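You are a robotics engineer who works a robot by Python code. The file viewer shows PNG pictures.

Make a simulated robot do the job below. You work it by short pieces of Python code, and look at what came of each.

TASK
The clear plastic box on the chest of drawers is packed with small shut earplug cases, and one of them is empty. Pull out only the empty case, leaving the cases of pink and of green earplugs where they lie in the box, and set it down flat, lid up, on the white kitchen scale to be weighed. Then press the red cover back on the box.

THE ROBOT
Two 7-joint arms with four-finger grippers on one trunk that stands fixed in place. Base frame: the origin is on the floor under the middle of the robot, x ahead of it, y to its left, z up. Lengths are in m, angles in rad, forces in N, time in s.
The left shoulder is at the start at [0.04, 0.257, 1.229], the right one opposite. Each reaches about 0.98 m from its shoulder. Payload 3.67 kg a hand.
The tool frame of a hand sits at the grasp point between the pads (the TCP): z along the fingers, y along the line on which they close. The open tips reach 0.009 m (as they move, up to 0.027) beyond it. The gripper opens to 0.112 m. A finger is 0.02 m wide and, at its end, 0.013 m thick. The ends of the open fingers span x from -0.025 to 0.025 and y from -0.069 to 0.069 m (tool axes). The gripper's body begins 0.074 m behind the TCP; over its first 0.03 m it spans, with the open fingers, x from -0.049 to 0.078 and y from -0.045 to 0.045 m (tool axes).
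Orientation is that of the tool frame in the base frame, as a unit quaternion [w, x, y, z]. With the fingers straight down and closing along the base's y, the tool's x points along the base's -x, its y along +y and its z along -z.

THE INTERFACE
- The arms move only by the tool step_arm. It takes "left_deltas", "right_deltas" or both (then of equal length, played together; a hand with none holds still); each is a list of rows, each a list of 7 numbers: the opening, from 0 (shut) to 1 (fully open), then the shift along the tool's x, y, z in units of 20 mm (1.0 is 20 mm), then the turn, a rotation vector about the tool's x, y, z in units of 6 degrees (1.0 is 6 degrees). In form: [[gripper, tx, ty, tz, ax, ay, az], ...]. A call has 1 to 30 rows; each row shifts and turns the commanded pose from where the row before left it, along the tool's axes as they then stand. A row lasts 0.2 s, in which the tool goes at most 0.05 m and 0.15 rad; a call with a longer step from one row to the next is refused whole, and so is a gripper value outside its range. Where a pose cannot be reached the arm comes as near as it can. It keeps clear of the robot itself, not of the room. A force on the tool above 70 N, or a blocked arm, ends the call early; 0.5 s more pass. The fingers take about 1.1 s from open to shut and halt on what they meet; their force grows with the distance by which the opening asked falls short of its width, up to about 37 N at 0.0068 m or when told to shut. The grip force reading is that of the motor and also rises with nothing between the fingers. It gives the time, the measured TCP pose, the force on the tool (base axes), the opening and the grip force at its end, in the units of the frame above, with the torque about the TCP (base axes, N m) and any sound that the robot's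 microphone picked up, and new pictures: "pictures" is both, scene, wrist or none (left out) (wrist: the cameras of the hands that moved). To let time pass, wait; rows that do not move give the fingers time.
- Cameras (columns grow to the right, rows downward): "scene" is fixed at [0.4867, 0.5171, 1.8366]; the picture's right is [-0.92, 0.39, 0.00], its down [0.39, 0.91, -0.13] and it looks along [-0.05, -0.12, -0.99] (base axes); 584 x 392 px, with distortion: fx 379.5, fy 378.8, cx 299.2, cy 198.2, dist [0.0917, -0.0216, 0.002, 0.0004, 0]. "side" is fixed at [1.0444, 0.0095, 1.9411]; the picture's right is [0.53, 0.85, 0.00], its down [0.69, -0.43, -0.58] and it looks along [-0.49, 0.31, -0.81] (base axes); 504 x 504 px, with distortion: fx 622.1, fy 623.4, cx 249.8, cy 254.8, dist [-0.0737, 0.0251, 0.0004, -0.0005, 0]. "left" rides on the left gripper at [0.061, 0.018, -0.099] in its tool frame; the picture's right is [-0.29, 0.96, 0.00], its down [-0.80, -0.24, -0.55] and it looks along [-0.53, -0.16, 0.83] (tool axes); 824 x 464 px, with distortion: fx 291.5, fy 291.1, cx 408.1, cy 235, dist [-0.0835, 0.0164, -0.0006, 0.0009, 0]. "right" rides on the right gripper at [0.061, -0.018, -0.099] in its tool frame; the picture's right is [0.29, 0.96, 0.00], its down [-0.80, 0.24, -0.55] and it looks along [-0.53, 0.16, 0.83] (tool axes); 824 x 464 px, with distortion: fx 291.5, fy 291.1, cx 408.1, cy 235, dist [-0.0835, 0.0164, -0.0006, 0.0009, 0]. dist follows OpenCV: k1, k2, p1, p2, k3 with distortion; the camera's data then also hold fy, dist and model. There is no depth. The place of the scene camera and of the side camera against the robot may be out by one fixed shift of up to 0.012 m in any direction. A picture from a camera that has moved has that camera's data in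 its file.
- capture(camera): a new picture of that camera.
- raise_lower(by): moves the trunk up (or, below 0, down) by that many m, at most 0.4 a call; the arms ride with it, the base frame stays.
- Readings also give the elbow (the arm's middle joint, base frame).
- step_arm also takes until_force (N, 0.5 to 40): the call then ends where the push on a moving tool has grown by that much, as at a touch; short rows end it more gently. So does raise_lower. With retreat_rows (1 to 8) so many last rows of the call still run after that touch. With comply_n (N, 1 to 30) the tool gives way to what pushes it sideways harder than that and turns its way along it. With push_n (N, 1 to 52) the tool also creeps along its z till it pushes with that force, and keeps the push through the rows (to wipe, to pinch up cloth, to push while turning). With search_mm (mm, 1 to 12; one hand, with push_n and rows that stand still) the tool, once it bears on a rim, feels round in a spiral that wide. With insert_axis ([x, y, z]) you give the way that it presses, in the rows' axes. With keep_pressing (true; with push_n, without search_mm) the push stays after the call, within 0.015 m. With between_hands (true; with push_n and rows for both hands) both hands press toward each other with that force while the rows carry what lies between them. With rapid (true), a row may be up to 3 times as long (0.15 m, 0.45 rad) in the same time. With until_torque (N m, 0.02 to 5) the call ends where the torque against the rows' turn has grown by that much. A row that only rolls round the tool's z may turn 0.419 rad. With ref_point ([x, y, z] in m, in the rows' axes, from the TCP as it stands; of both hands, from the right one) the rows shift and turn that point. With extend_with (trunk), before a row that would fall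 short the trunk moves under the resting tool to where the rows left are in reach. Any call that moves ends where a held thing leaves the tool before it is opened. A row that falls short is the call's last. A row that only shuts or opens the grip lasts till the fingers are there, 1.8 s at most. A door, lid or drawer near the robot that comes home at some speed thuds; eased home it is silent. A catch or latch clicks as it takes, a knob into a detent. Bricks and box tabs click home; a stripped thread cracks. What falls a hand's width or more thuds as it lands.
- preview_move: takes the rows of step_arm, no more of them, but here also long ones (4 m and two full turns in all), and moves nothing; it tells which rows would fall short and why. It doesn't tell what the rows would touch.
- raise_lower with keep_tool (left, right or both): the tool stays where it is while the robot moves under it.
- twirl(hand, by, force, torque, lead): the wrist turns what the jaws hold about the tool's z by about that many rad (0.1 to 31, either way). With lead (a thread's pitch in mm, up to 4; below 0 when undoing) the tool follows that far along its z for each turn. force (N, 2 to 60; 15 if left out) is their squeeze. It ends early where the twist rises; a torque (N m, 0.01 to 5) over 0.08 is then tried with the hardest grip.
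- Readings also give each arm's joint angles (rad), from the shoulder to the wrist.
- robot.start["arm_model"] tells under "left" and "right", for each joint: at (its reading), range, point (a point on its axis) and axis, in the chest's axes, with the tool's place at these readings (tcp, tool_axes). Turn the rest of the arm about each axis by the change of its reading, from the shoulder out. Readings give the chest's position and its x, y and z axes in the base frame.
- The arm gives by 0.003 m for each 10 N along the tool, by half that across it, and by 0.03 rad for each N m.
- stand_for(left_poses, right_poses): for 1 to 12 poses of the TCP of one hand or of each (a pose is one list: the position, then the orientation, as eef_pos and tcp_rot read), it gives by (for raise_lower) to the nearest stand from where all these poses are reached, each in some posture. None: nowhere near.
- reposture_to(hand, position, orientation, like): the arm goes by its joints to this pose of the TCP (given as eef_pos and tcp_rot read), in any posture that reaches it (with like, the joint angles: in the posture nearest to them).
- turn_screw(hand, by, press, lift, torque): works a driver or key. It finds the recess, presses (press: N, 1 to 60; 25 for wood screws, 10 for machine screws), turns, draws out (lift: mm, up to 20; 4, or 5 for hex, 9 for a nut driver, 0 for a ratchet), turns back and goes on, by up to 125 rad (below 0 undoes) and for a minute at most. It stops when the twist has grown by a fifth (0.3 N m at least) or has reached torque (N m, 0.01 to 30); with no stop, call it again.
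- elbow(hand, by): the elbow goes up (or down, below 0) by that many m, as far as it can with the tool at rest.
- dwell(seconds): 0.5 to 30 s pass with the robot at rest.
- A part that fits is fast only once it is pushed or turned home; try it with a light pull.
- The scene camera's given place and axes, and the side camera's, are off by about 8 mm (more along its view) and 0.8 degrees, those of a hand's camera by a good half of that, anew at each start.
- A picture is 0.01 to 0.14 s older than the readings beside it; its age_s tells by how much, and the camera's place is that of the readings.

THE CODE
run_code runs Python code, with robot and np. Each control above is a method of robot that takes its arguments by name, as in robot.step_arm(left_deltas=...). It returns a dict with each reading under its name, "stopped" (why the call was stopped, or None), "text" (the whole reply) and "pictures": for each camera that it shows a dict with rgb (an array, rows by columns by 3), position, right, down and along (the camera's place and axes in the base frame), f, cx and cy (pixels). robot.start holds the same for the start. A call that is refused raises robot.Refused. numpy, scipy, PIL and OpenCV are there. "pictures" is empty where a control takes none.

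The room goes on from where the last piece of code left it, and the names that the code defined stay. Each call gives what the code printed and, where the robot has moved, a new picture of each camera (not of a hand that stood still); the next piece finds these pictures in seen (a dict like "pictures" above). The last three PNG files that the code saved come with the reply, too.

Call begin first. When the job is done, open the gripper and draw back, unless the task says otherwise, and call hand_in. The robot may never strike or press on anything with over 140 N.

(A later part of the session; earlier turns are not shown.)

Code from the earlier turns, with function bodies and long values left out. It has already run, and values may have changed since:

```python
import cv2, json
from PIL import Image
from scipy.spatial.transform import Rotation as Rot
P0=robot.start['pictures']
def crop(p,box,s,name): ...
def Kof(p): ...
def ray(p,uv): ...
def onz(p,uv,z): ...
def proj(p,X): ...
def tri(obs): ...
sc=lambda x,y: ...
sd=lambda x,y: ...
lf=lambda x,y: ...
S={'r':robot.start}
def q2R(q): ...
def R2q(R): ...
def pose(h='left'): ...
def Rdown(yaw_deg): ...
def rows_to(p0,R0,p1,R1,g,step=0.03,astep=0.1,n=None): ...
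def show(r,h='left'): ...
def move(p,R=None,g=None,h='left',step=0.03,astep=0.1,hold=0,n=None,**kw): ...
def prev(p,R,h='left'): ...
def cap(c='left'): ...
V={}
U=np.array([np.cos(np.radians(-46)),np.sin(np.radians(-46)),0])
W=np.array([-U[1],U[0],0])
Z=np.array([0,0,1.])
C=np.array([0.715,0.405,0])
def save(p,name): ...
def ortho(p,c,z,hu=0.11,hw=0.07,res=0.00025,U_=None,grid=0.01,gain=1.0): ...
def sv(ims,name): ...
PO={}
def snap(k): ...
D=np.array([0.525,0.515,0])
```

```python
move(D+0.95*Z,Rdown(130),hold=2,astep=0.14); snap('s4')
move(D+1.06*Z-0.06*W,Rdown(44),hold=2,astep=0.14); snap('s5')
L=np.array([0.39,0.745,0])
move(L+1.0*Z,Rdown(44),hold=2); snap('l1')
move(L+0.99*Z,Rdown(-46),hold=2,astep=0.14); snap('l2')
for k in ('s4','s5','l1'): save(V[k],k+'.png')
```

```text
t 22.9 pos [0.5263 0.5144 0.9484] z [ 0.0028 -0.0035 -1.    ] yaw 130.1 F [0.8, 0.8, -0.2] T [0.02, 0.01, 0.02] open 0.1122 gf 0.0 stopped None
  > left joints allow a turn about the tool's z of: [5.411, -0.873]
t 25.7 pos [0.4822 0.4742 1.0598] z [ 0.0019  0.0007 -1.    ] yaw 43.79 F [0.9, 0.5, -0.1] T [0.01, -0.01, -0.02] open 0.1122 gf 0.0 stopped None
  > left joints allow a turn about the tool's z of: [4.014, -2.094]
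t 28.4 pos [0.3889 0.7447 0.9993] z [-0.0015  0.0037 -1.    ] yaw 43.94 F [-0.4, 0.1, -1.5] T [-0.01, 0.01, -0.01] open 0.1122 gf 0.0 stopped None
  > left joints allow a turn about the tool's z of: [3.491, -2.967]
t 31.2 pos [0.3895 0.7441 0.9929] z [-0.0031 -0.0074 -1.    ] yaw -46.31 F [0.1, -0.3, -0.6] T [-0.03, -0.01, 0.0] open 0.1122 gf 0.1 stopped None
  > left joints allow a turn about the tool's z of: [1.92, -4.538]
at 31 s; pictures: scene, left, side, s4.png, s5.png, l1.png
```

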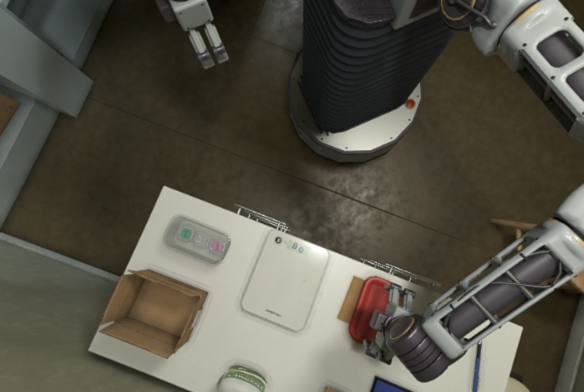

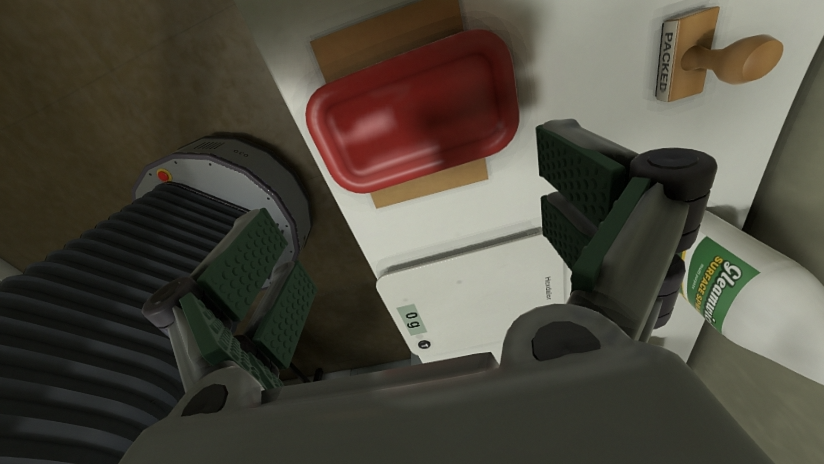

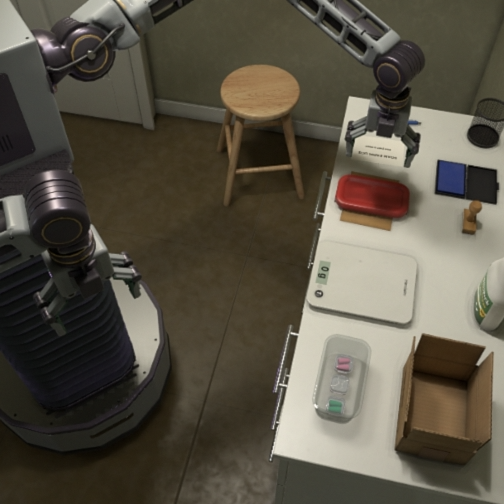

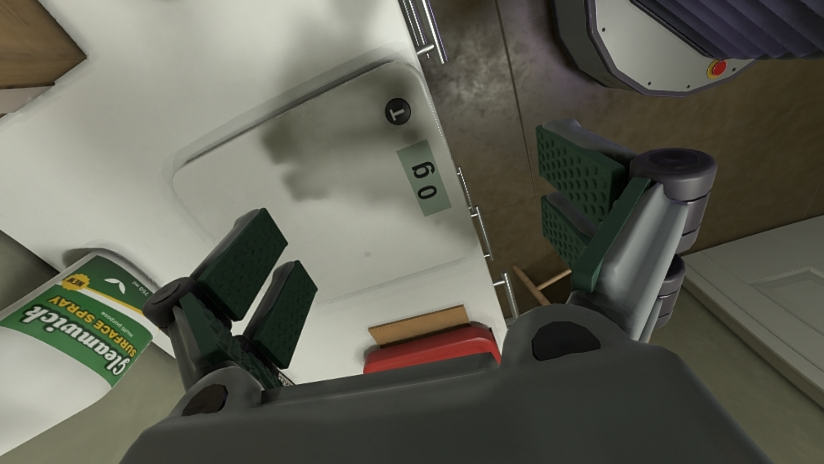

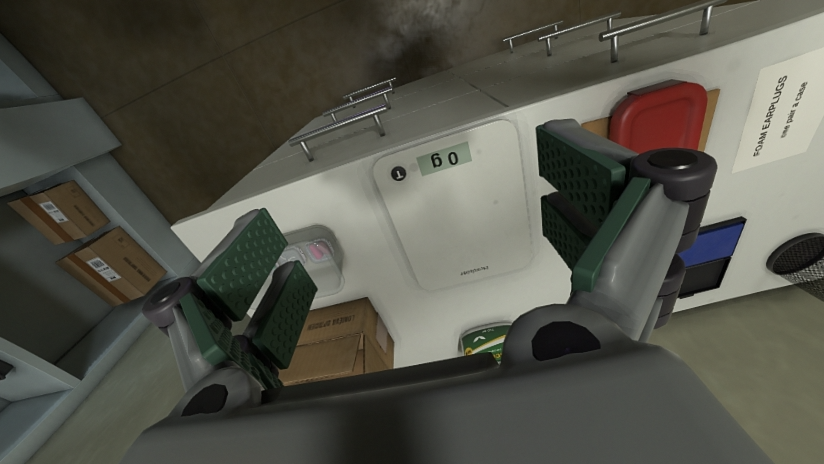

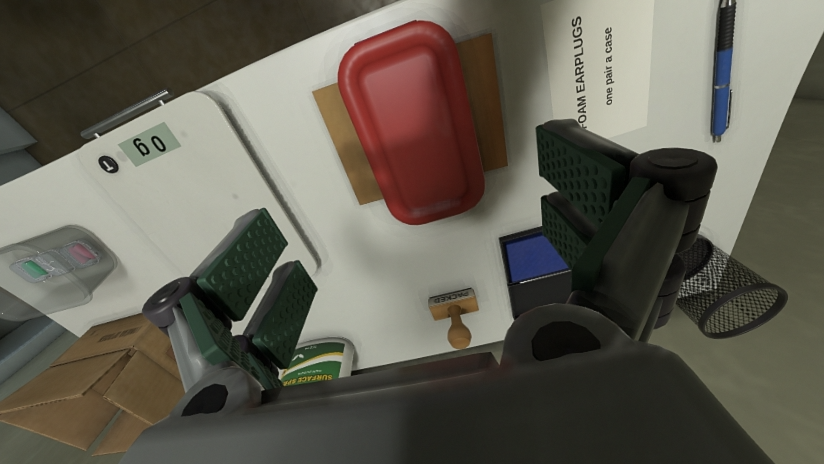

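```python
from scipy.optimize import least_squares
V['l0']=P0['left']
def gray(p): return cv2.cvtColor(np.asarray(p['rgb']).astype(np.uint8),cv2.COLOR_RGB2GRAY)
def corner(p,uv,w=4):
    c=np.array([[uv]],np.float32); cv2.cornerSubPix(gray(p),c,(w,w),(-1,-1),(3,50,0.001)); return c[0,0].astype(float)
def disk(p,uv,r=18):
    g=gray(p).astype(float); x,y=int(uv[0]),int(uv[1]); s=g[y-r:y+r+1,x-r:x+r+1]
    s4=cv2.resize(s,None,fx=4,fy=4,interpolation=cv2.INTER_CUBIC)
    bg=np.median(np.r_[s[0],s[-1],s[:,0],s[:,-1]]); th=(bg+np.percentile(s,4))/2
    m=(s4<th).astype(np.uint8); cs,_=cv2.findContours(m,cv2.RETR_EXTERNAL,cv2.CHAIN_APPROX_NONE)
    c=max(cs,key=cv2.contourArea); h=cv2.convexHull(c); M=cv2.moments(h)
    return np.array([x-r+(M['m10']/M['m00']+.5)/4-.5,y-r+(M['m01']/M['m00']+.5)/4-.5])
obs=[]
for k,uv,r in [('s1',(415,184),17),('s2',(443,146),17),('s3',(369,155),17),('s4',(398,111),18),('s5',(398,173),11),('l1',(108,164),14),('l2',(424,344),9),('b2',(292,42),17),('l0',(442,185),9)]:
    obs.append(('T',k,disk(V[k],uv,r)))
man={'d1':{'s1':(391,160),'s3':(396,129),'s4':(428,139),'s5':(417,156),'l1':(119,144),'l2':(411,336),'l0':(445,166)},
 'd2':{'s1':(421,149),'s2':(406,138),'s3':(406,159),'s4':(397,150),'s5':(422,176),'l1':(137,166),'l2':(427,331),'l0':(463,174)},
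 'd3':{'s1':(394,64),'s2':(329,155),'s3':(484,134),'s4':(424,216),'s5':(472,161),'l1':(181,146),'l2':(413,304),'l0':(479,141)},
 'd4':{'s1':(360,76),'s3':(479,102),'s4':(452,206),'s5':(468,142),'l1':(164,122),'l2':(396,308),'l0':(467,133)},
 'tc':{'b1':(390,250),'b2':(405,318),'b3':(450,267),'b4':(383,276),'s3':(61,234),'s5':(171,227),'l0':(350,305)},
 'c1':{'l1':(312,92),'l2':(376,208),'s2':(189,181),'s3':(653,79),'s4':(464,305),'l0':(536,49)},
 'c2':{'l1':(361,205),'l2':(488,179),'s2':(97,25),'s4':(368,328),'l0':(597,99)},
 'c3':{'l1':(492,34),'l2':(310,41),'s5':(719,90)}}
for n,d in man.items():
    for k,uv in d.items():
        c=corner(V[k],uv,3)
        obs.append((n,k,c if np.linalg.norm(c-uv)<2 else np.array(uv,float)))
def fix(p,x):
    R=np.array([p['right'],p['down'],p['along']]).T
    u,_,vt=np.linalg.svd(R);R=u@vt
    R2=R@Rot.from_rotvec(x[:3]).as_matrix(); q=dict(p)
    q['position']=np.array(p['position'])+R@x[3:6]; q['right'],q['down'],q['along']=R2.T
    if len(x)>6: q['f']=p['f']*(1+x[6]); q['fy']=p['fy']*(1+x[6])
    return q
def calib(obs,nx=6):
    names=sorted(set(o[0] for o in obs))
    X0=np.concatenate([tri([(V[k],uv) for n,k,uv in obs if n==m])[0] for m in names])
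    def res(v):
        x=v[:nx];X=v[nx:].reshape(-1,3); Fx={k:fix(V[k],x) for k in set(o[1] for o in obs)}
        return np.concatenate([proj(Fx[k],X[names.index(n)])[0]-uv for n,k,uv in obs]+[x[:3]/0.01*0.3,x[3:6]/0.004*0.3])
    v0=np.r_[np.zeros(nx),X0]; print('before',np.sqrt(np.mean(res(v0)[:-6]**2)))
    s=least_squares(res,v0,loss='soft_l1',f_scale=0.5,x_scale=0.001)
    r=s.fun[:-6].reshape(-1,2); print('after',np.sqrt(np.mean(r**2)),'x',s.x[:nx],'sd',np.sqrt(np.diag(np.linalg.inv(s.jac.T@s.jac)))[:nx]*0.4)
    for m,X in zip(names,s.x[nx:].reshape(-1,3)): print(m,X)
    return s.x[:nx],r
XC,r=calib(obs)
for o,e in zip(obs,r):
    if np.linalg.norm(e)>0.8: print(o,e)
calib(obs,7)
```

```text
before 1.3829543541070997
after 0.7955891062197826 x [-0.0017  0.005   0.0067 -0.0006 -0.0015 -0.0005] sd [0.0011 0.0007 0.0006 0.0002 0.0029 0.0044]
T [0.5404 0.4935 0.8389]
c1 [0.3957 0.6558 0.8212]
c2 [0.4822 0.7366 0.8208]
c3 [0.2881 0.7716 0.8209]
d1 [0.5143 0.5029 0.8386]
d2 [0.5312 0.5195 0.8379]
d3 [0.4887 0.5616 0.8382]
d4 [0.472  0.5447 0.8387]
tc [0.7676 0.233  0.8182]
('T', 's2', array([443.1913, 145.9427])) [-1.0582  1.2456]
('T', 's4', array([397.3305, 111.0613])) [ 0.8616 -0.5301]
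('T', 's5', array([398.1147, 173.1805])) [1.4605 0.327 ]
('T', 'b2', array([291.9075,  41.9364])) [2.1094 0.2339]
('d1', 's1', array([391., 160.])) [-0.7728 -1.4709]
('d1', 's4', array([426.9787, 139.3983])) [ 0.1864 -1.3053]
('d1', 's5', array([417., 156.])) [0.1637 1.5473]
('d2', 's2', array([405.9675, 137.3583])) [-0.7348  0.5708]
('d2', 'l0', array([463., 174.])) [-5.3232  0.9525]
('d3', 's4', array([424.3772, 216.3501])) [ 0.6344 -0.6209]
('d3', 's5', array([471.6167, 160.4053])) [1.3819 0.3633]
('d4', 's4', array([451.4628, 206.6366])) [ 1.0199 -0.19  ]
('d4', 's5', array([467.7379, 141.4561])) [ 0.9769 -0.2693]
('tc', 'b2', array([404.8483, 317.6862])) [1.9124 0.8769]
('tc', 's3', array([ 59.5629, 234.567 ])) [-0.8866 -0.2659]
('tc', 's5', array([169.7241, 226.7632])) [1.0138 0.032 ]
('c1', 'l2', array([376.0306, 208.4428])) [ 0.0654 -0.9042]
('c1', 's2', array([190.7052, 181.3031])) [-0.0569  0.8363]
('c1', 's4', array([462.8703, 303.7017])) [ 0.9318 -0.0095]
('c1', 'l0', array([535.1488,  49.6793])) [0.378  0.8807]
('c2', 's4', array([367.1725, 328.0844])) [ 0.2169 -0.9197]
('c2', 'l0', array([596.1073,  99.5953])) [-0.4935  0.8562]
('c3', 'l1', array([492.,  34.])) [-1.1236 -0.6921]
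('c3', 'l2', array([309.3343,  41.4186])) [ 1.2218 -0.3173]
before 1.3829543541070997
after 0.7908716222311949 x [-0.0009  0.0055  0.007  -0.0007 -0.002  -0.0008  0.0058] sd [0.0011 0.0008 0.0006 0.0002 0.003  0.0044 0.0027]
T [0.5405 0.4935 0.8372]
c1 [0.3957 0.6558 0.8198]
c2 [0.4822 0.7368 0.8195]
c3 [0.2881 0.7717 0.8196]
d1 [0.5143 0.5029 0.837 ]
d2 [0.5312 0.5196 0.8363]
d3 [0.4887 0.5617 0.8367]
d4 [0.4719 0.5448 0.8372]
tc [0.7677 0.2331 0.8164]
at 31 s; pictures: none, as the robot has not moved
```

```python
move([0.58,0.45,1.05],Rdown(-120),astep=0.12)
def Rzx(z,x):
    z=np.array(z,float);z/=np.linalg.norm(z);x=np.array(x,float);x=x-z*(x@z);x/=np.linalg.norm(x);return np.array([x,np.cross(z,x),z]).T
d=np.array([0.5,0.866,0])
prev([0.52,0.26,1.08],Rzx(d,-Z),'right')
prev([0.52,0.26,0.98],Rzx(d,Z),'right')
prev([0.50,0.15,1.1],Rdown(-120),'right')
prev([0.50,0.15,1.1],Rdown(150),'right')
print(S['r']['text'])
```

```text
t 34.1 pos [0.5831 0.4496 1.048 ] z [ 0.0032  0.0065 -1.    ] yaw -120.0 F [0.9, -0.5, 1.0] T [0.02, -0.02, -0.02] open 0.1122 gf 0.1 stopped None
  > left joints allow a turn about the tool's z of: [1.222, -4.712]
right hand would fall short: row 11, 12, 13 (row 11: joint 5 at its end (1 is at the shoulder); short by 0.009 m and 0.087 rad; another posture of the arm reaches the last pose; with extend_with the robot looks for a place from which the rows are in reach)
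every row is in reach
every row is in reach
right hand would fall short: row 9, 10, 11, 12, 13, 14, 15, 16, 17, 18 (row 9: joint 7 at its end (1 is at the shoulder); short by 0.002 m and 0.07 rad; another posture of the arm reaches the last pose; with extend_with the robot looks for a place from which the rows are in reach)
clock: 34.1
left_eef_pos: [0.5831, 0.4496, 1.048]
left_tcp_rot: [-0.002, 0.866, 0.5, 0.003]
left_wrist_force: [0.9, -0.5, 1.0]
left_torque: [0.02, -0.02, -0.02]
left_opening: 0.1122
left_grip_force: 0.1
left_joint angles: [1.009, 1.077, -0.728, 1.602, 1.3, -1.901, -1.724]
left_elbow: [0.2131, 0.5565, 1.1528]
right_eef_pos: [0.5035, 0.0664, 1.1269]
right_tcp_rot: [-0.001, 0.0, 1.0, 0.0]
right_wrist_force: [0.2, -0.3, -0.4]
right_torque: [-0.01, -0.02, 0.02]
right_opening: 0.1118
right_grip_force: 0.1
right_joint angles: [1.597, 0.232, -1.311, 1.595, -1.541, 1.836, -1.772]
right_elbow: [0.3877, -0.3047, 1.2432]
left joints allow a turn about the tool's z of: [1.222, -4.712]
trunk travel left (down, up): [-0.35, 0.164]
chest position: [0.0053, 0.0023, 1.2282]
chest axes: [[1.0, 0.0001, -0.0051], [-0.0001, 1.0, -0.0016], [0.0051, 0.0016, 1.0]]
at 34 s; pictures: scene, left, side
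```

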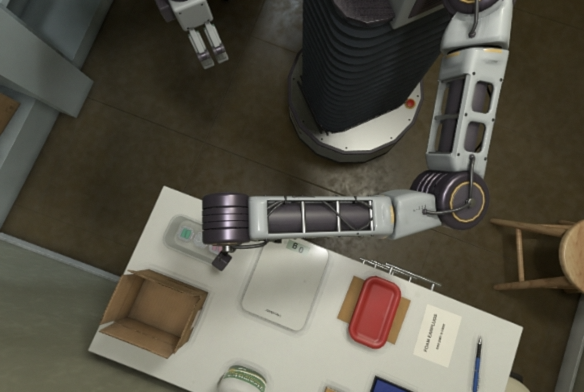

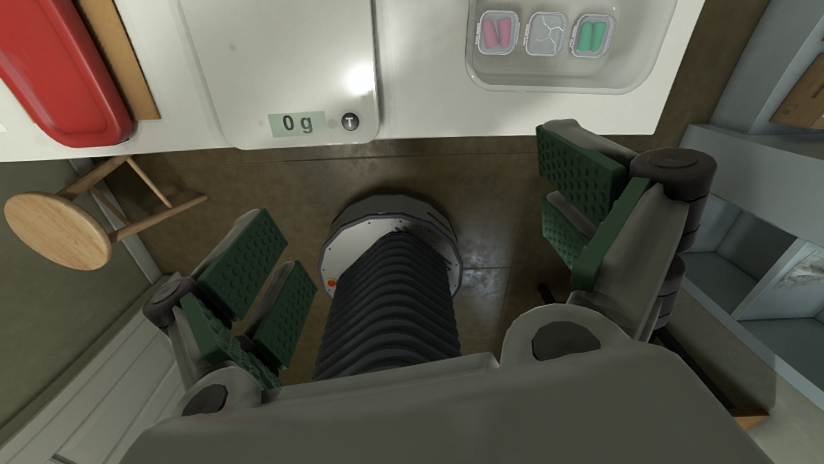

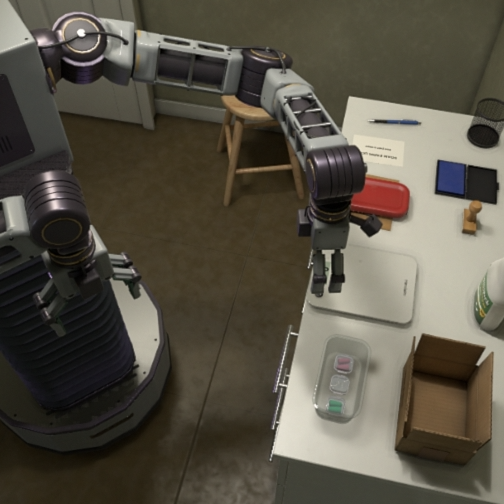

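```python
snap('s6')
move([0.50,0.22,1.0],Rzx(d,Z),h='right',astep=0.12)
move([0.57,0.34,1.045],Rdown(-120),g=0.375,hold=3)
V['f1']=cap('right');PO['f1']=pose(); snap('f1l')
```

```text
t 39.5 pos [0.5003 0.2201 1.0016] z [ 0.5003  0.8659 -0.0033] yaw -120.02 F [0.0, 0.5, 0.7] T [0.02, -0.01, -0.01] open 0.1118 gf 0.0 stopped None
  > right joints allow a turn about the tool's z of: [0.698, -3.142]
t 41.0 pos [0.569  0.3398 1.0454] z [ 0.0015  0.0055 -1.    ] yaw -120.0 F [0.0, 0.1, 0.8] T [0.02, 0.0, 0.02] open 0.0421 gf 0.1 stopped None
  > left joints allow a turn about the tool's z of: [1.396, -4.363]
at 41 s; pictures: scene, right, left, side
```

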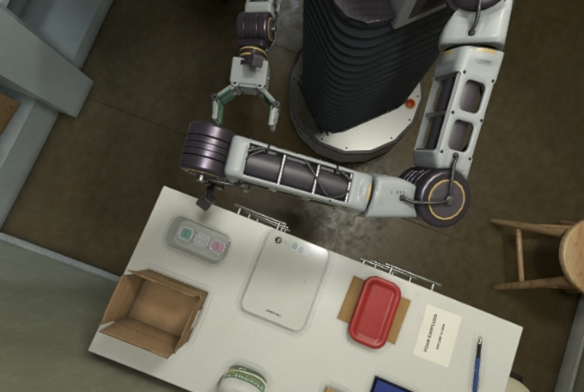

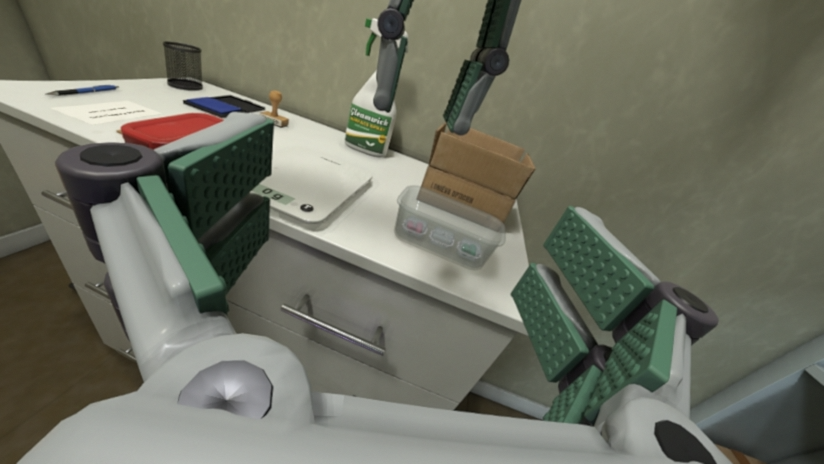

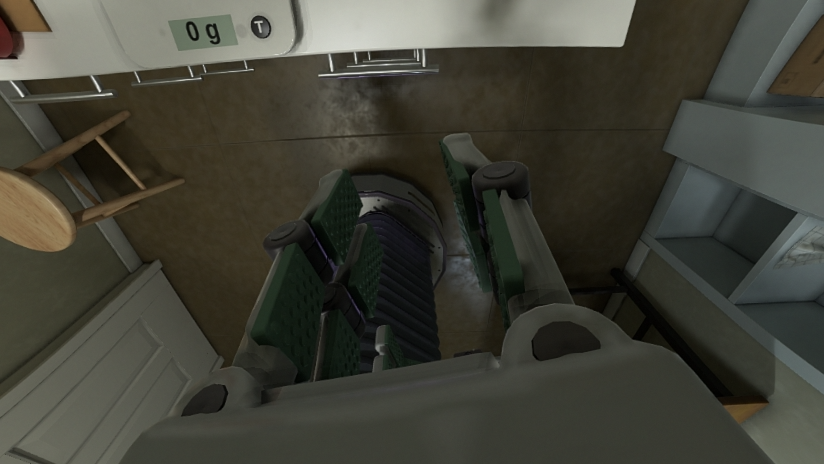

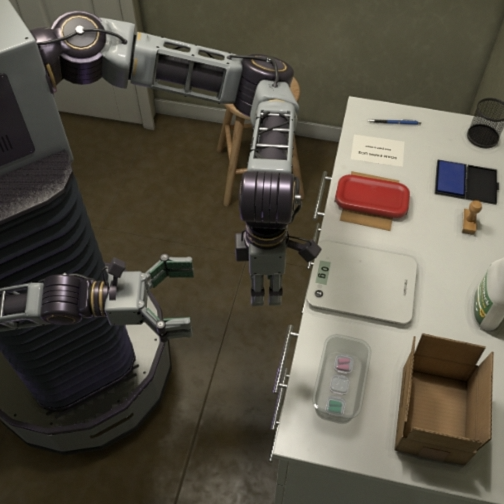

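```python
def planeview(p,O,A,B,ra,rb,res=0.00025,grid=0.01,gain=1.0):
    # cols along A, rows along B
    aa,bb=np.meshgrid(np.arange(ra[0],ra[1],res),np.arange(rb[0],rb[1],res))
    X=np.array(O)+aa.reshape(-1,1)*A+bb.reshape(-1,1)*B
    Xc=(X-np.array(p['position']))@np.array([p['right'],p['down'],p['along']]).T
    x=Xc[:,0]/Xc[:,2];y=Xc[:,1]/Xc[:,2];r2=x*x+y*y;k1,k2,p1,p2,k3=p['dist']
    f=1+k1*r2+k2*r2*r2
    u=(x*f+2*p1*x*y+p2*(r2+2*x*x))*p['f']+p['cx'];v=(y*f+p1*(r2+2*y*y)+2*p2*x*y)*p['fy']+p['cy']
    im=cv2.remap(np.asarray(p['rgb']).astype(np.uint8),u.reshape(aa.shape).astype(np.float32),v.reshape(aa.shape).astype(np.float32),cv2.INTER_CUBIC)
    if gain!=1: im=np.clip((im.astype(float)-im.mean())*gain+128,0,255).astype(np.uint8)
    if grid:
        for a in np.arange(-30,31)*grid:
            for b in np.arange(-30,31)*grid:
                if ra[0]<a<ra[1] and rb[0]<b<rb[1]:
                    cv2.circle(im,(int(round((a-ra[0])/res)),int(round((b-rb[0])/res))),3 if (abs(a)<1e-6 and abs(b)<1e-6) else 1,(255,0,0) if (abs(a)<1e-6 or abs(b)<1e-6) else (0,255,255),-1)
    return im
move([0.578,0.318,1.0],Rdown(-120),hold=2)
V['f2']=cap('right');PO['f2']=pose(); snap('f2l')
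p,R=PO['f2']
a=planeview(V['f2'],p-0.025*R[:,0],R[:,1],R[:,2],(-0.07,0.07),(-0.09,0.04),res=0.0002)
b=planeview(fix(V['f2l'],XC),p+0.025*R[:,0],R[:,1],R[:,2],(-0.07,0.07),(-0.09,0.04),res=0.0002)
sv([a,b],'a.png')
```

```text
t 42.0 pos [0.5764 0.3173 1.0011] z [ 0.0003 -0.0045 -1.    ] yaw -120.0 F [-0.1, -0.1, -0.5] T [-0.01, 0.05, 0.03] open 0.0421 gf 0.1 stopped None
  > left joints allow a turn about the tool's z of: [1.571, -4.538]
at 42 s; pictures: scene, right, left, side, a.png
```

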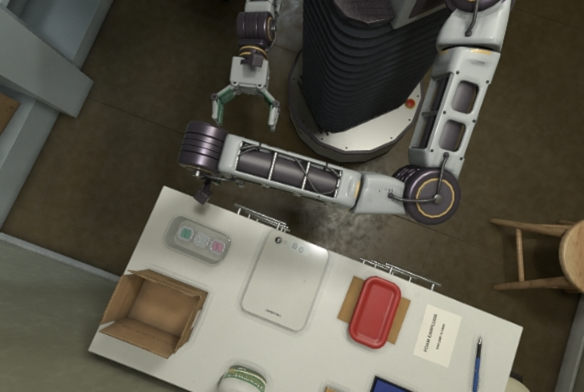

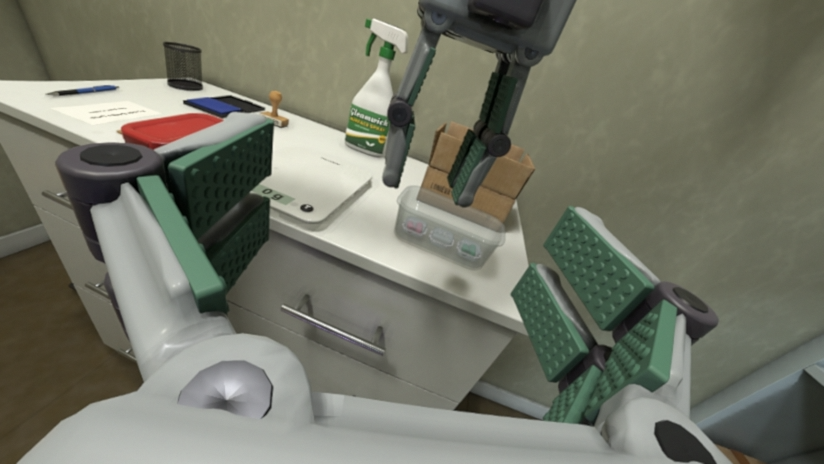

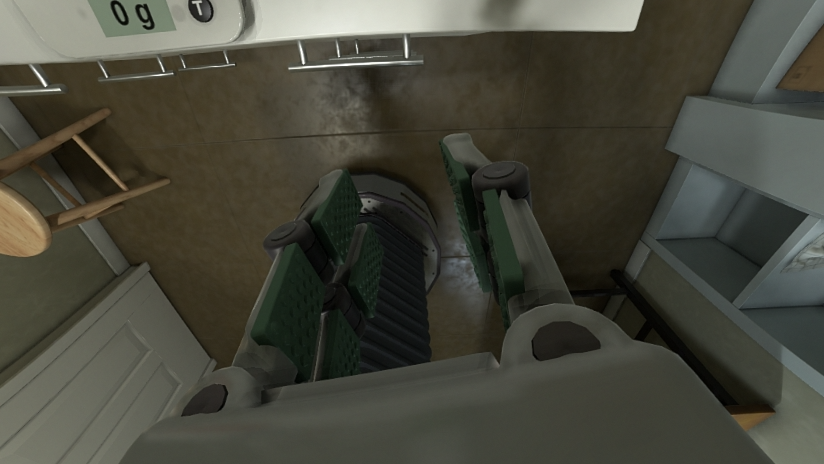

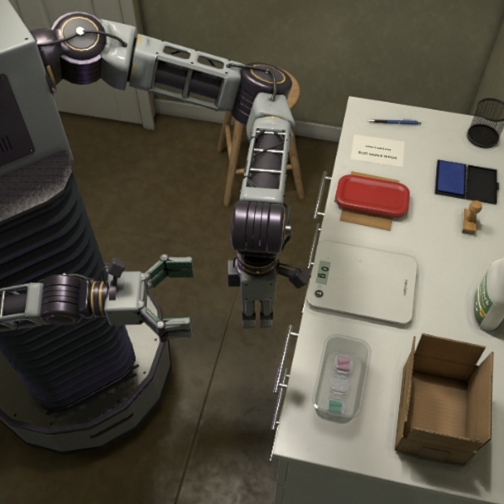

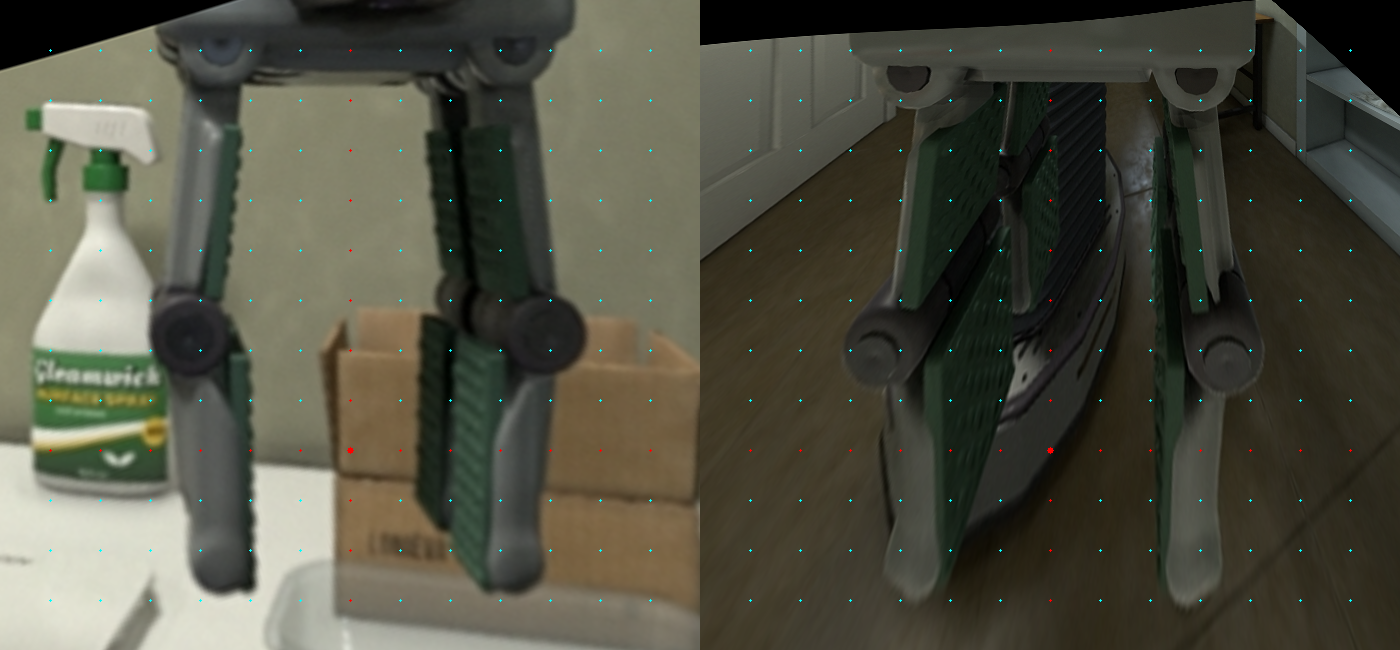

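```python
F=lambda k: fix(V[k],XC)
C=np.array([0.7245,0.4115,0])
sv([ortho(F(k),C,0.875,hu=0.095,hw=0.055,gain=2) for k in ('b1','b2','b3','b4')],'a.png')
sv([ortho(F(k),C,0.836,hu=0.095,hw=0.055,gain=2) for k in ('b1','b2','s6','b4')],'b.png')
crop(V['f2'],(380,170,530,290),7,'c.png')
```

```text
at 42 s; pictures: a.png, b.png, c.png
```

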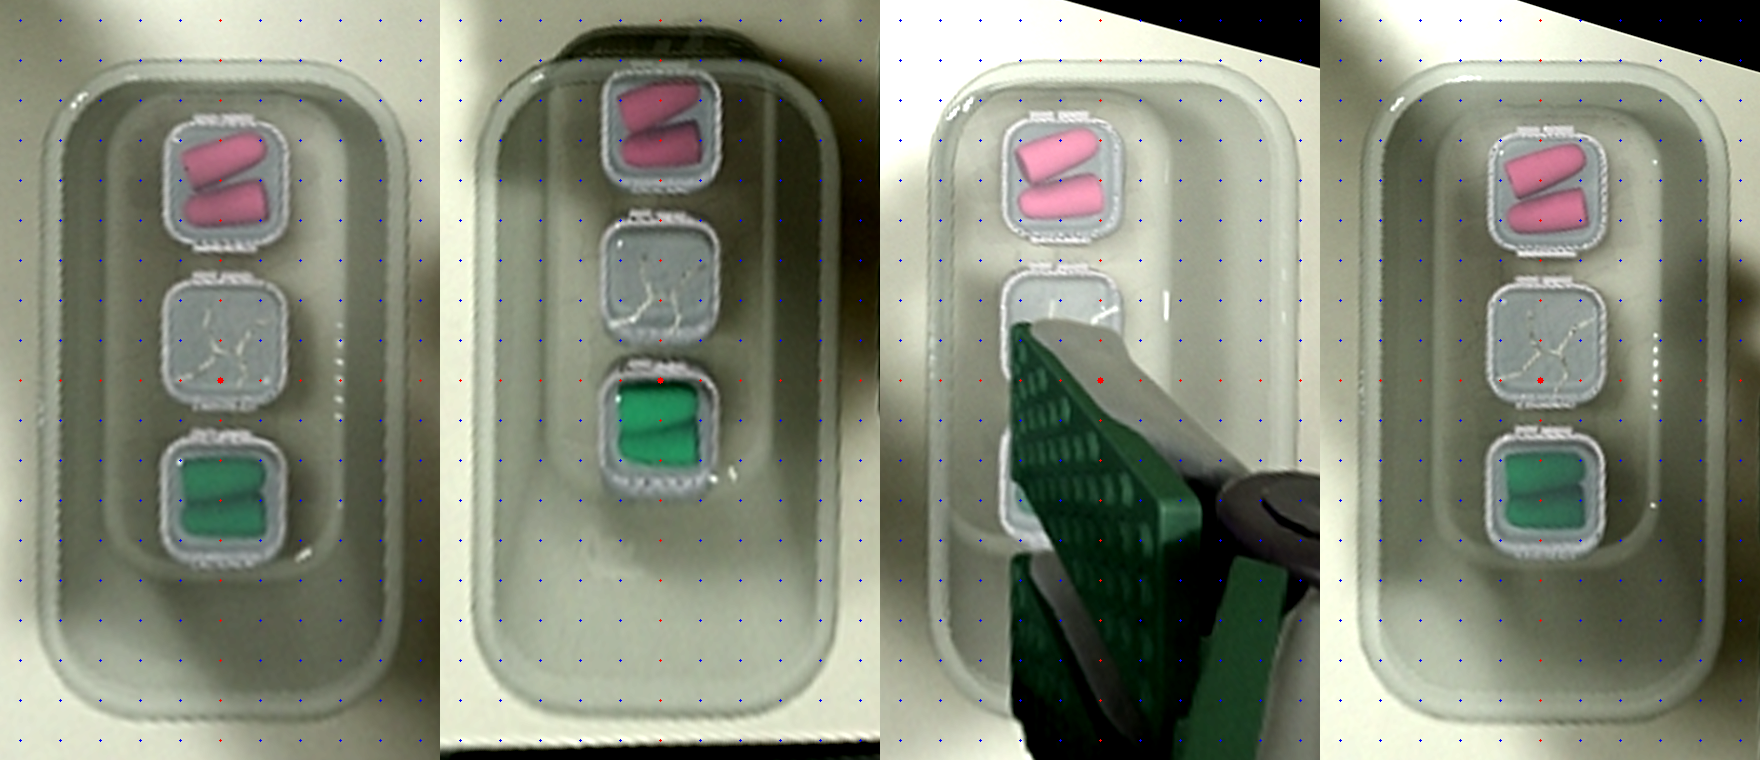

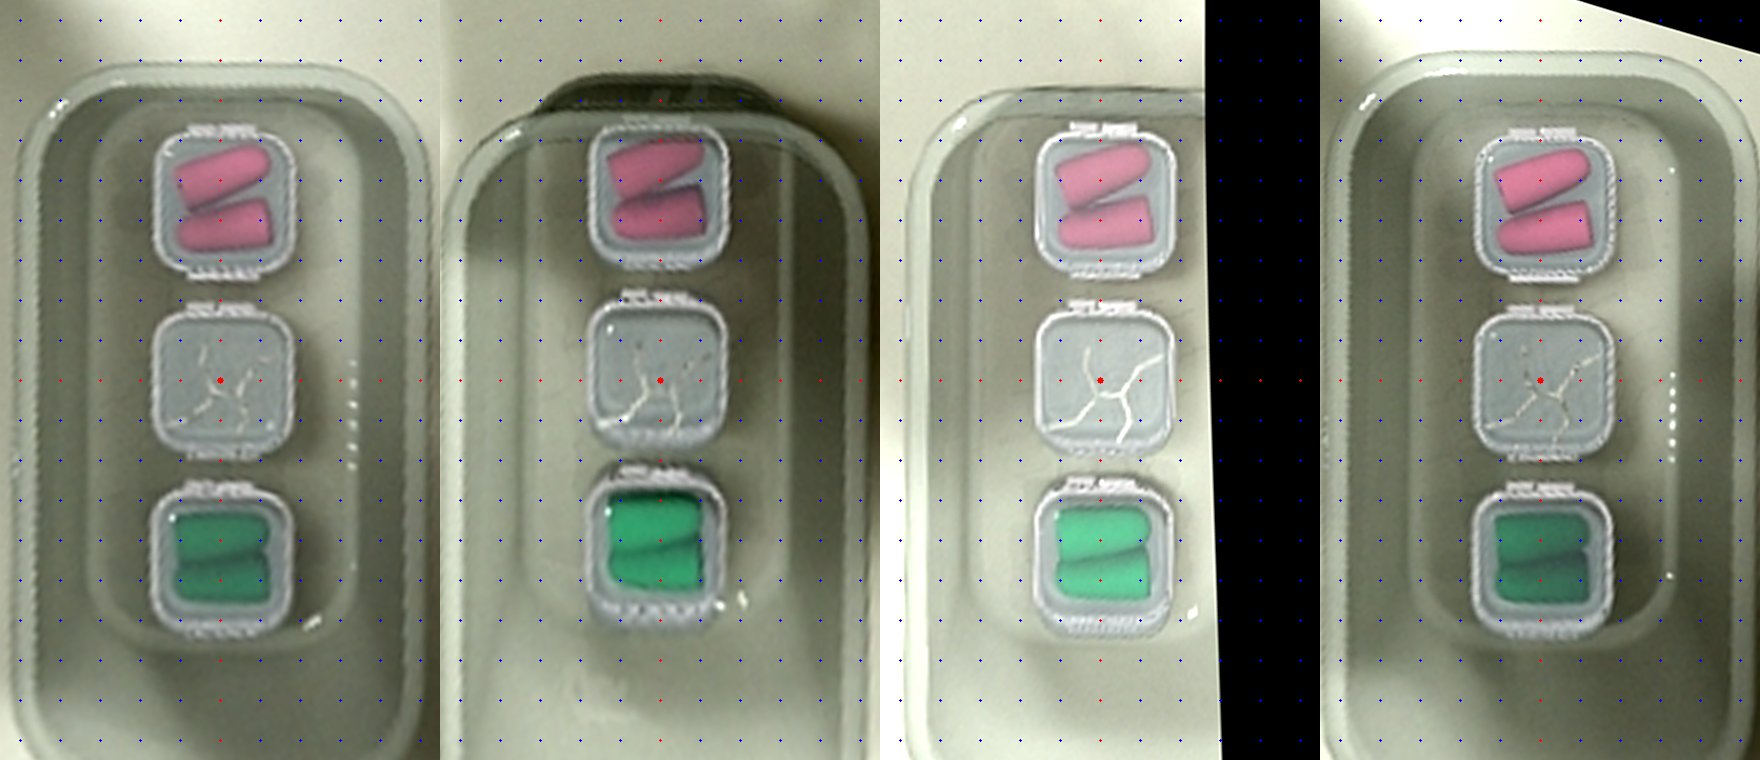

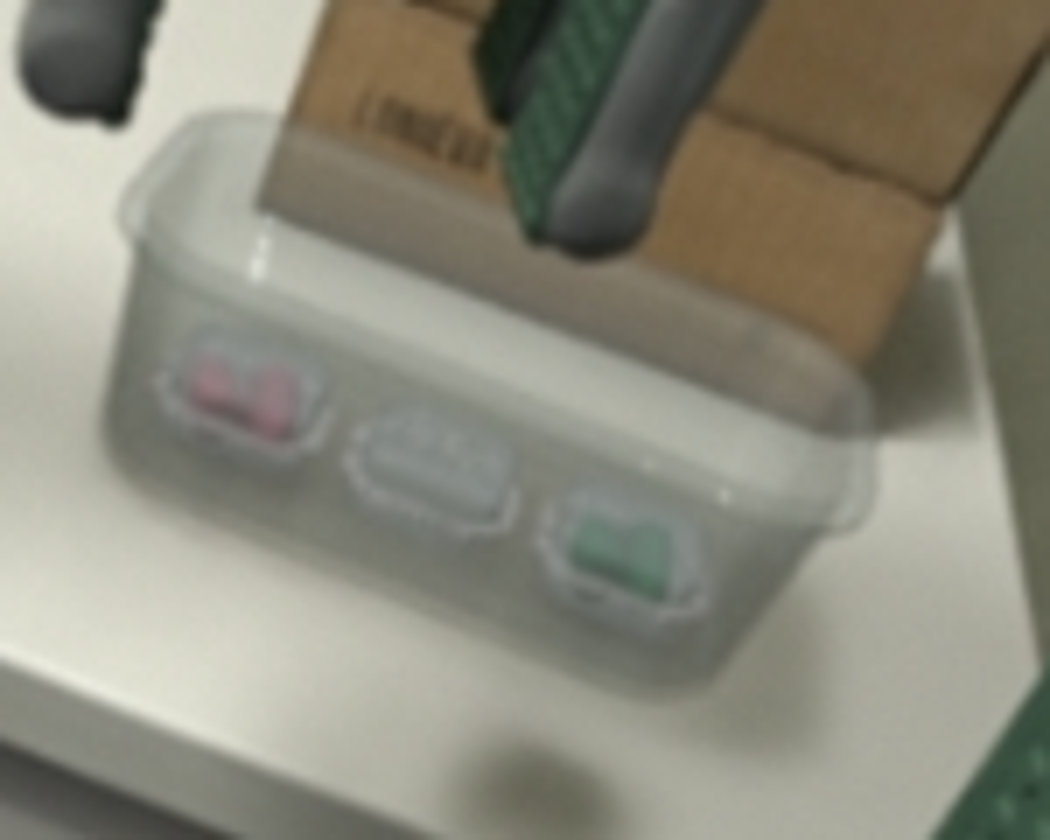

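```python
def tilt(R,ax,ay): return R@Rot.from_rotvec(np.radians([ax,ay,0])).as_matrix()
move([0.55,0.50,1.0],Rdown(-46),g=1.0,astep=0.12)
T0=np.array([0.515,0.52,0.838])
for k,yaw,ax,ay in [('t1',-46,0,35),('t2',-46,0,-30),('t3',-46,30,0),('t4',-46,-30,0)]:
    R=tilt(Rdown(yaw),ax,ay); p=T0-0.13*R[:,2]
    print(k,p); prev(p,R)
```

```text
t 44.7 pos [0.5523 0.5013 0.9986] z [-0.0034 -0.0029 -1.    ] yaw -46.05 F [0.5, -0.3, 0.3] T [-0.01, 0.01, -0.01] open 0.1119 gf 0.0 stopped None
  > left joints allow a turn about the tool's z of: [2.443, -3.491]
t1 [0.5668 0.4664 0.9445]
every row is in reach
t2 [0.4698 0.5668 0.9506]
every row is in reach
t3 [0.5618 0.5652 0.9506]
every row is in reach
t4 [0.4682 0.4748 0.9506]
every row is in reach
at 45 s; pictures: scene, right, left, side
```

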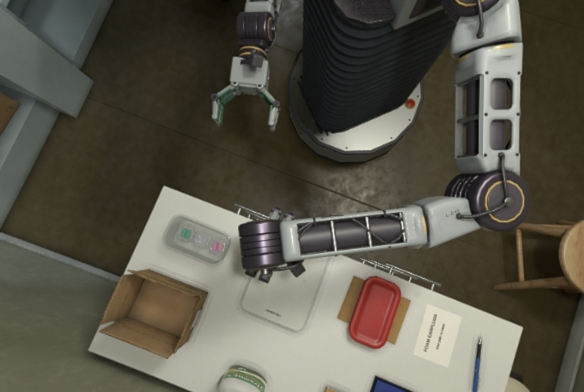

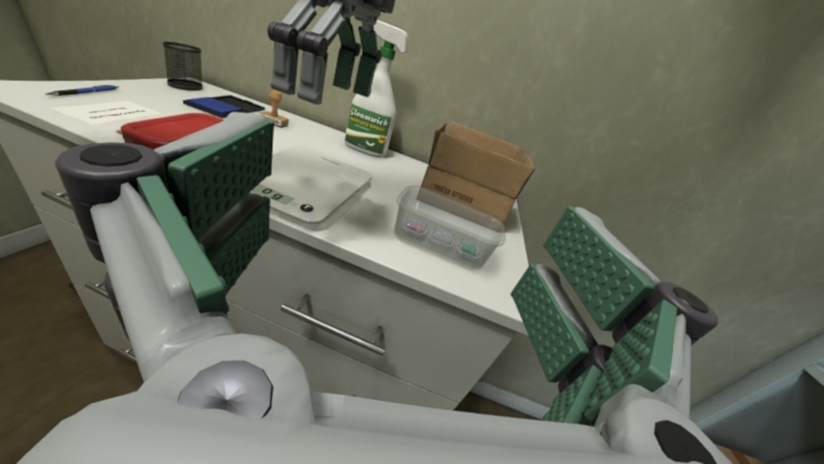

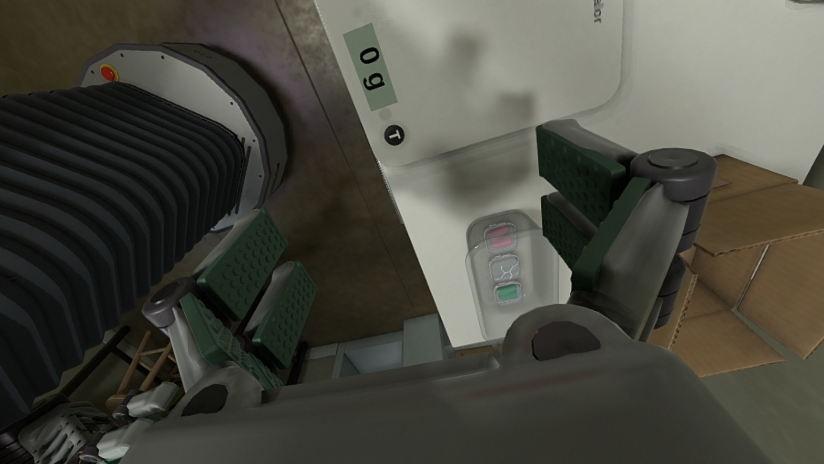

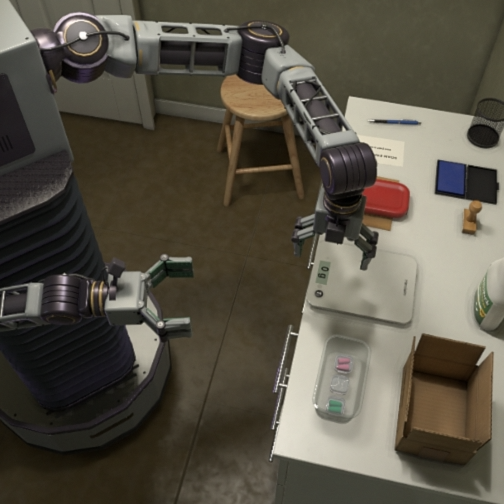

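```python
snap('s7')
for k,yaw,ax,ay in [('t1',-46,0,35),('t4',-46,-30,0),('t2',-46,0,-30)]:
    R=tilt(Rdown(yaw),ax,ay); p=T0-0.13*R[:,2]
    move(p,R,hold=2); snap(k); save(V[k],k+'.png')
move([0.55,0.50,1.0],Rdown(-46))
```

```text
t 46.8 pos [0.5658 0.4664 0.9447] z [-0.3961  0.4183 -0.8174] yaw -46.04 F [0.2, 0.3, 0.0] T [-0.02, -0.01, 0.0] open 0.1119 gf 0.1 stopped None
  > left joints allow a turn about the tool's z of: [2.618, -3.316]
t 49.1 pos [0.4697 0.4742 0.9503] z [ 0.3568  0.3439 -0.8686] yaw -46.2 F [-0.5, -0.3, 0.1] T [-0.01, -0.01, -0.02] open 0.1119 gf 0.0 stopped None
  > left joints allow a turn about the tool's z of: [2.967, -2.967]
t 51.3 pos [0.4687 0.5657 0.9512] z [ 0.3501 -0.3619 -0.864 ] yaw -45.87 F [0.6, -0.3, 0.0] T [-0.02, 0.0, -0.02] open 0.1119 gf 0.1 stopped None
  > left joints allow a turn about the tool's z of: [1.92, -4.014]
t 53.6 pos [0.5506 0.4986 0.9998] z [-0.0011  0.0026 -1.    ] yaw -45.8 F [0.2, 0.4, 0.5] T [0.01, 0.01, 0.02] open 0.1119 gf 0.1 stopped None
  > left joints allow a turn about the tool's z of: [2.443, -3.491]
at 54 s; pictures: scene, side, t1.png, t4.png, t2.png
```

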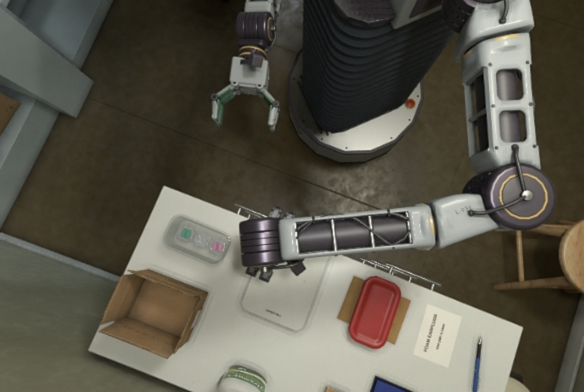

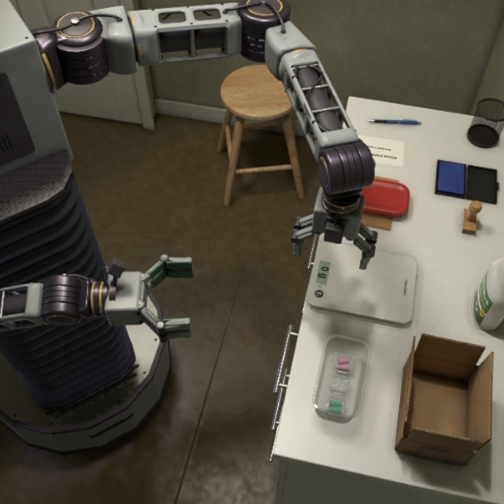

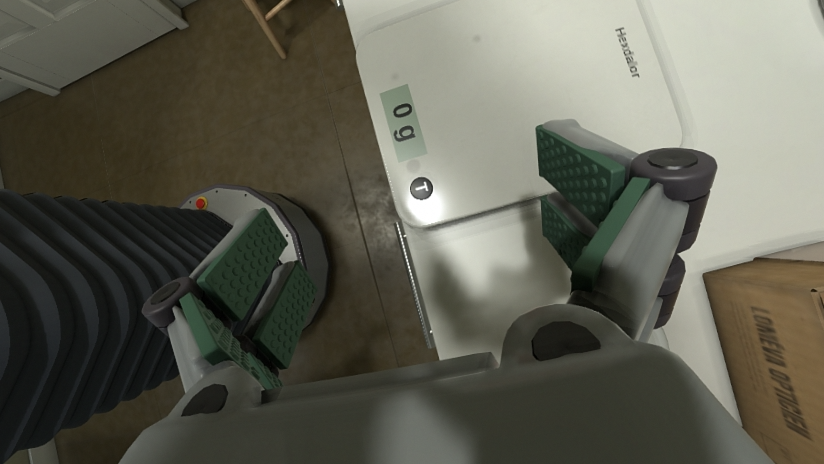

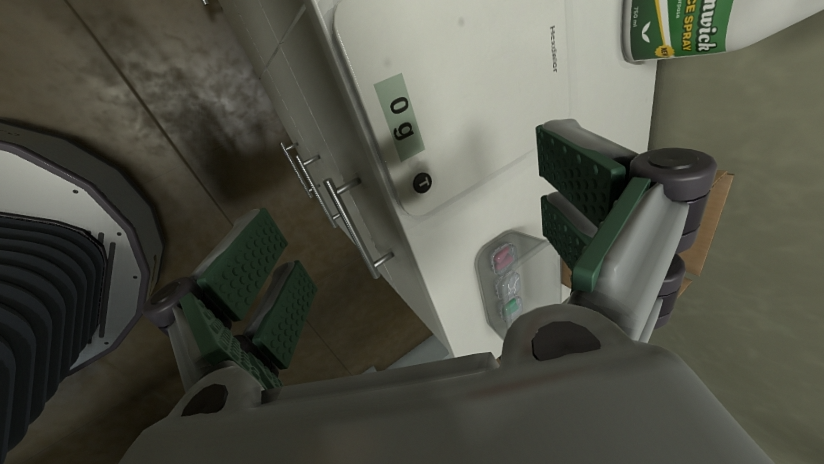

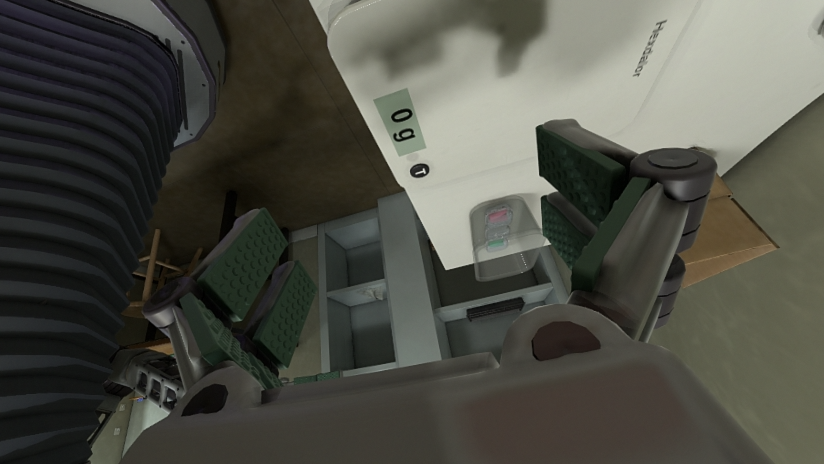

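```python
obs=[o for o in obs if not(o[0]=='d2' and o[1]=='l0')]
for k,uv,r in [('t1',(421,188),16),('t4',(422,183),15),('t2',(419,171),13),('s7',(393,135),15),('s6',(350,121),14),('f1l',(261,27),16)]:
    obs.append(('T',k,disk(V[k],uv,r)))
man={'d1':{'t1':(398,162),'t4':(401,162),'t2':(399,156),'s7':(371,112),'s6':(328,136),'f1l':(238,44)},
 'd2':{'t1':(427,153),'t4':(425,149),'t2':(426,149),'s7':(398,103),'s6':(325,110),'f1l':(231,14)},
 'd3':{'t1':(408,84),'t4':(402,73),'t2':(407,88),'s7':(371,23),'s6':(268,113),'f1l':(168,21)},
 'd4':{'t1':(380,94),'t4':(375,84),'t2':(374,99),'s7':(343,34),'s6':(273,138),'f1l':(178,51)},
 'tc':{'t2':(444,270),'s7':(453,347),'s6':(653,134),'f1l':(623,46),'f2l':(635,31)},
 'c1':{'s6':(160,119),'f1l':(51,31)}}
for n,d in man.items():
    for k,uv in d.items():
        c=corner(V[k],uv,3)
        obs.append((n,k,c if np.linalg.norm(c-uv)<2 else np.array(uv,float)))
XC,r=calib(obs)
for k in sorted(set(o[1] for o in obs)): print(k,np.mean([e for o,e in zip(obs,r) if o[1]==k],0))
```

```text
before 1.438438530969997
after 0.7797035147362713 x [ 0.0026  0.0056  0.0066 -0.001   0.0004 -0.0017] sd [0.0008 0.0006 0.0005 0.0002 0.0003 0.0003]
T [0.5407 0.4931 0.8395]
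c1 [0.3956 0.6556 0.8223]
c2 [0.4821 0.7368 0.8227]
c3 [0.2874 0.7716 0.8224]
d1 [0.5147 0.5024 0.8396]
d2 [0.5313 0.5194 0.839 ]
d3 [0.4888 0.5615 0.8391]
d4 [0.4722 0.5445 0.8396]
tc [0.7669 0.234  0.8198]
b1 [ 0.45   -0.4705]
b2 [2.6073 1.1163]
b3 [-0.2778 -0.2718]
b4 [-0.0232 -0.8193]
f1l [-0.4806 -0.9993]
f2l [0.9009 0.7534]
l0 [-0.1023  1.2398]
l1 [ 0.2202 -0.0546]
l2 [ 0.4348 -0.3158]
s1 [ 0.3742 -0.1566]
s2 [0.1542 0.5549]
s3 [-0.3407  0.092 ]
s4 [ 0.7448 -0.901 ]
s5 [0.8633 0.5964]
s6 [-0.0197  0.0771]
s7 [-0.1841 -0.7431]
t1 [-0.4571  0.3323]
t2 [-1.0978  0.3832]
t4 [ 0.2275 -0.5493]
at 54 s; pictures: none, as the robot has not moved
```

```python
pr=C-0.17*W+0.86*Z
prev(pr,Rzx(W,Z),'right')
move(pr,Rzx(W,Z),h='right')
move([0.66,0.43,1.0],Rdown(-46),g=0.36)
move(C+0.001*W+0.97*Z,Rdown(-46.3),hold=2,step=0.02)
snap('g1')
sv([ortho(F('g1'),C,0.834,hu=0.095,hw=0.06,gain=2),ortho(F('g1'),C,0.877,hu=0.095,hw=0.06,gain=2)],'a.png')
```

```text
right hand would fall short: row 3, 4 (row 3: the arm would meet the robot's body; short by 0.046 m and 0.07 rad; another posture of the arm reaches the last pose; with extend_with the robot looks for a place from which the rows are in reach)
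t 56.0 pos [0.558  0.2625 0.9187] z [0.6338 0.7735 0.0006] yaw -129.33 F [0.2, 0.7, -0.1] T [0.03, -0.03, -0.01] open 0.1118 gf 0.2 stopped None
  > right hand out of reach, approached as far as the arm can: row 5 (row 5: the arm would meet the robot's body; short by 0.025 m and 0.035 rad)
  > right joints allow a turn about the tool's z of: [0.0, -2.793]
t 57.5 pos [0.6581 0.4323 0.9999] z [-0.0045 -0.0003 -1.    ] yaw -46.26 F [0.4, 0.0, 0.3] T [0.03, -0.03, -0.03] open 0.0401 gf 0.0 stopped None
  > left joints allow a turn about the tool's z of: [2.443, -3.491]
t 59.0 pos [0.7244 0.4114 0.9703] z [ 0.0026  0.0011 -1.    ] yaw -46.26 F [-0.4, -0.1, -0.5] T [0.02, 0.01, 0.02] open 0.0401 gf 0.1 stopped None
  > left joints allow a turn about the tool's z of: [2.269, -3.491]
at 59 s; pictures: scene, right, left, side, a.png
```

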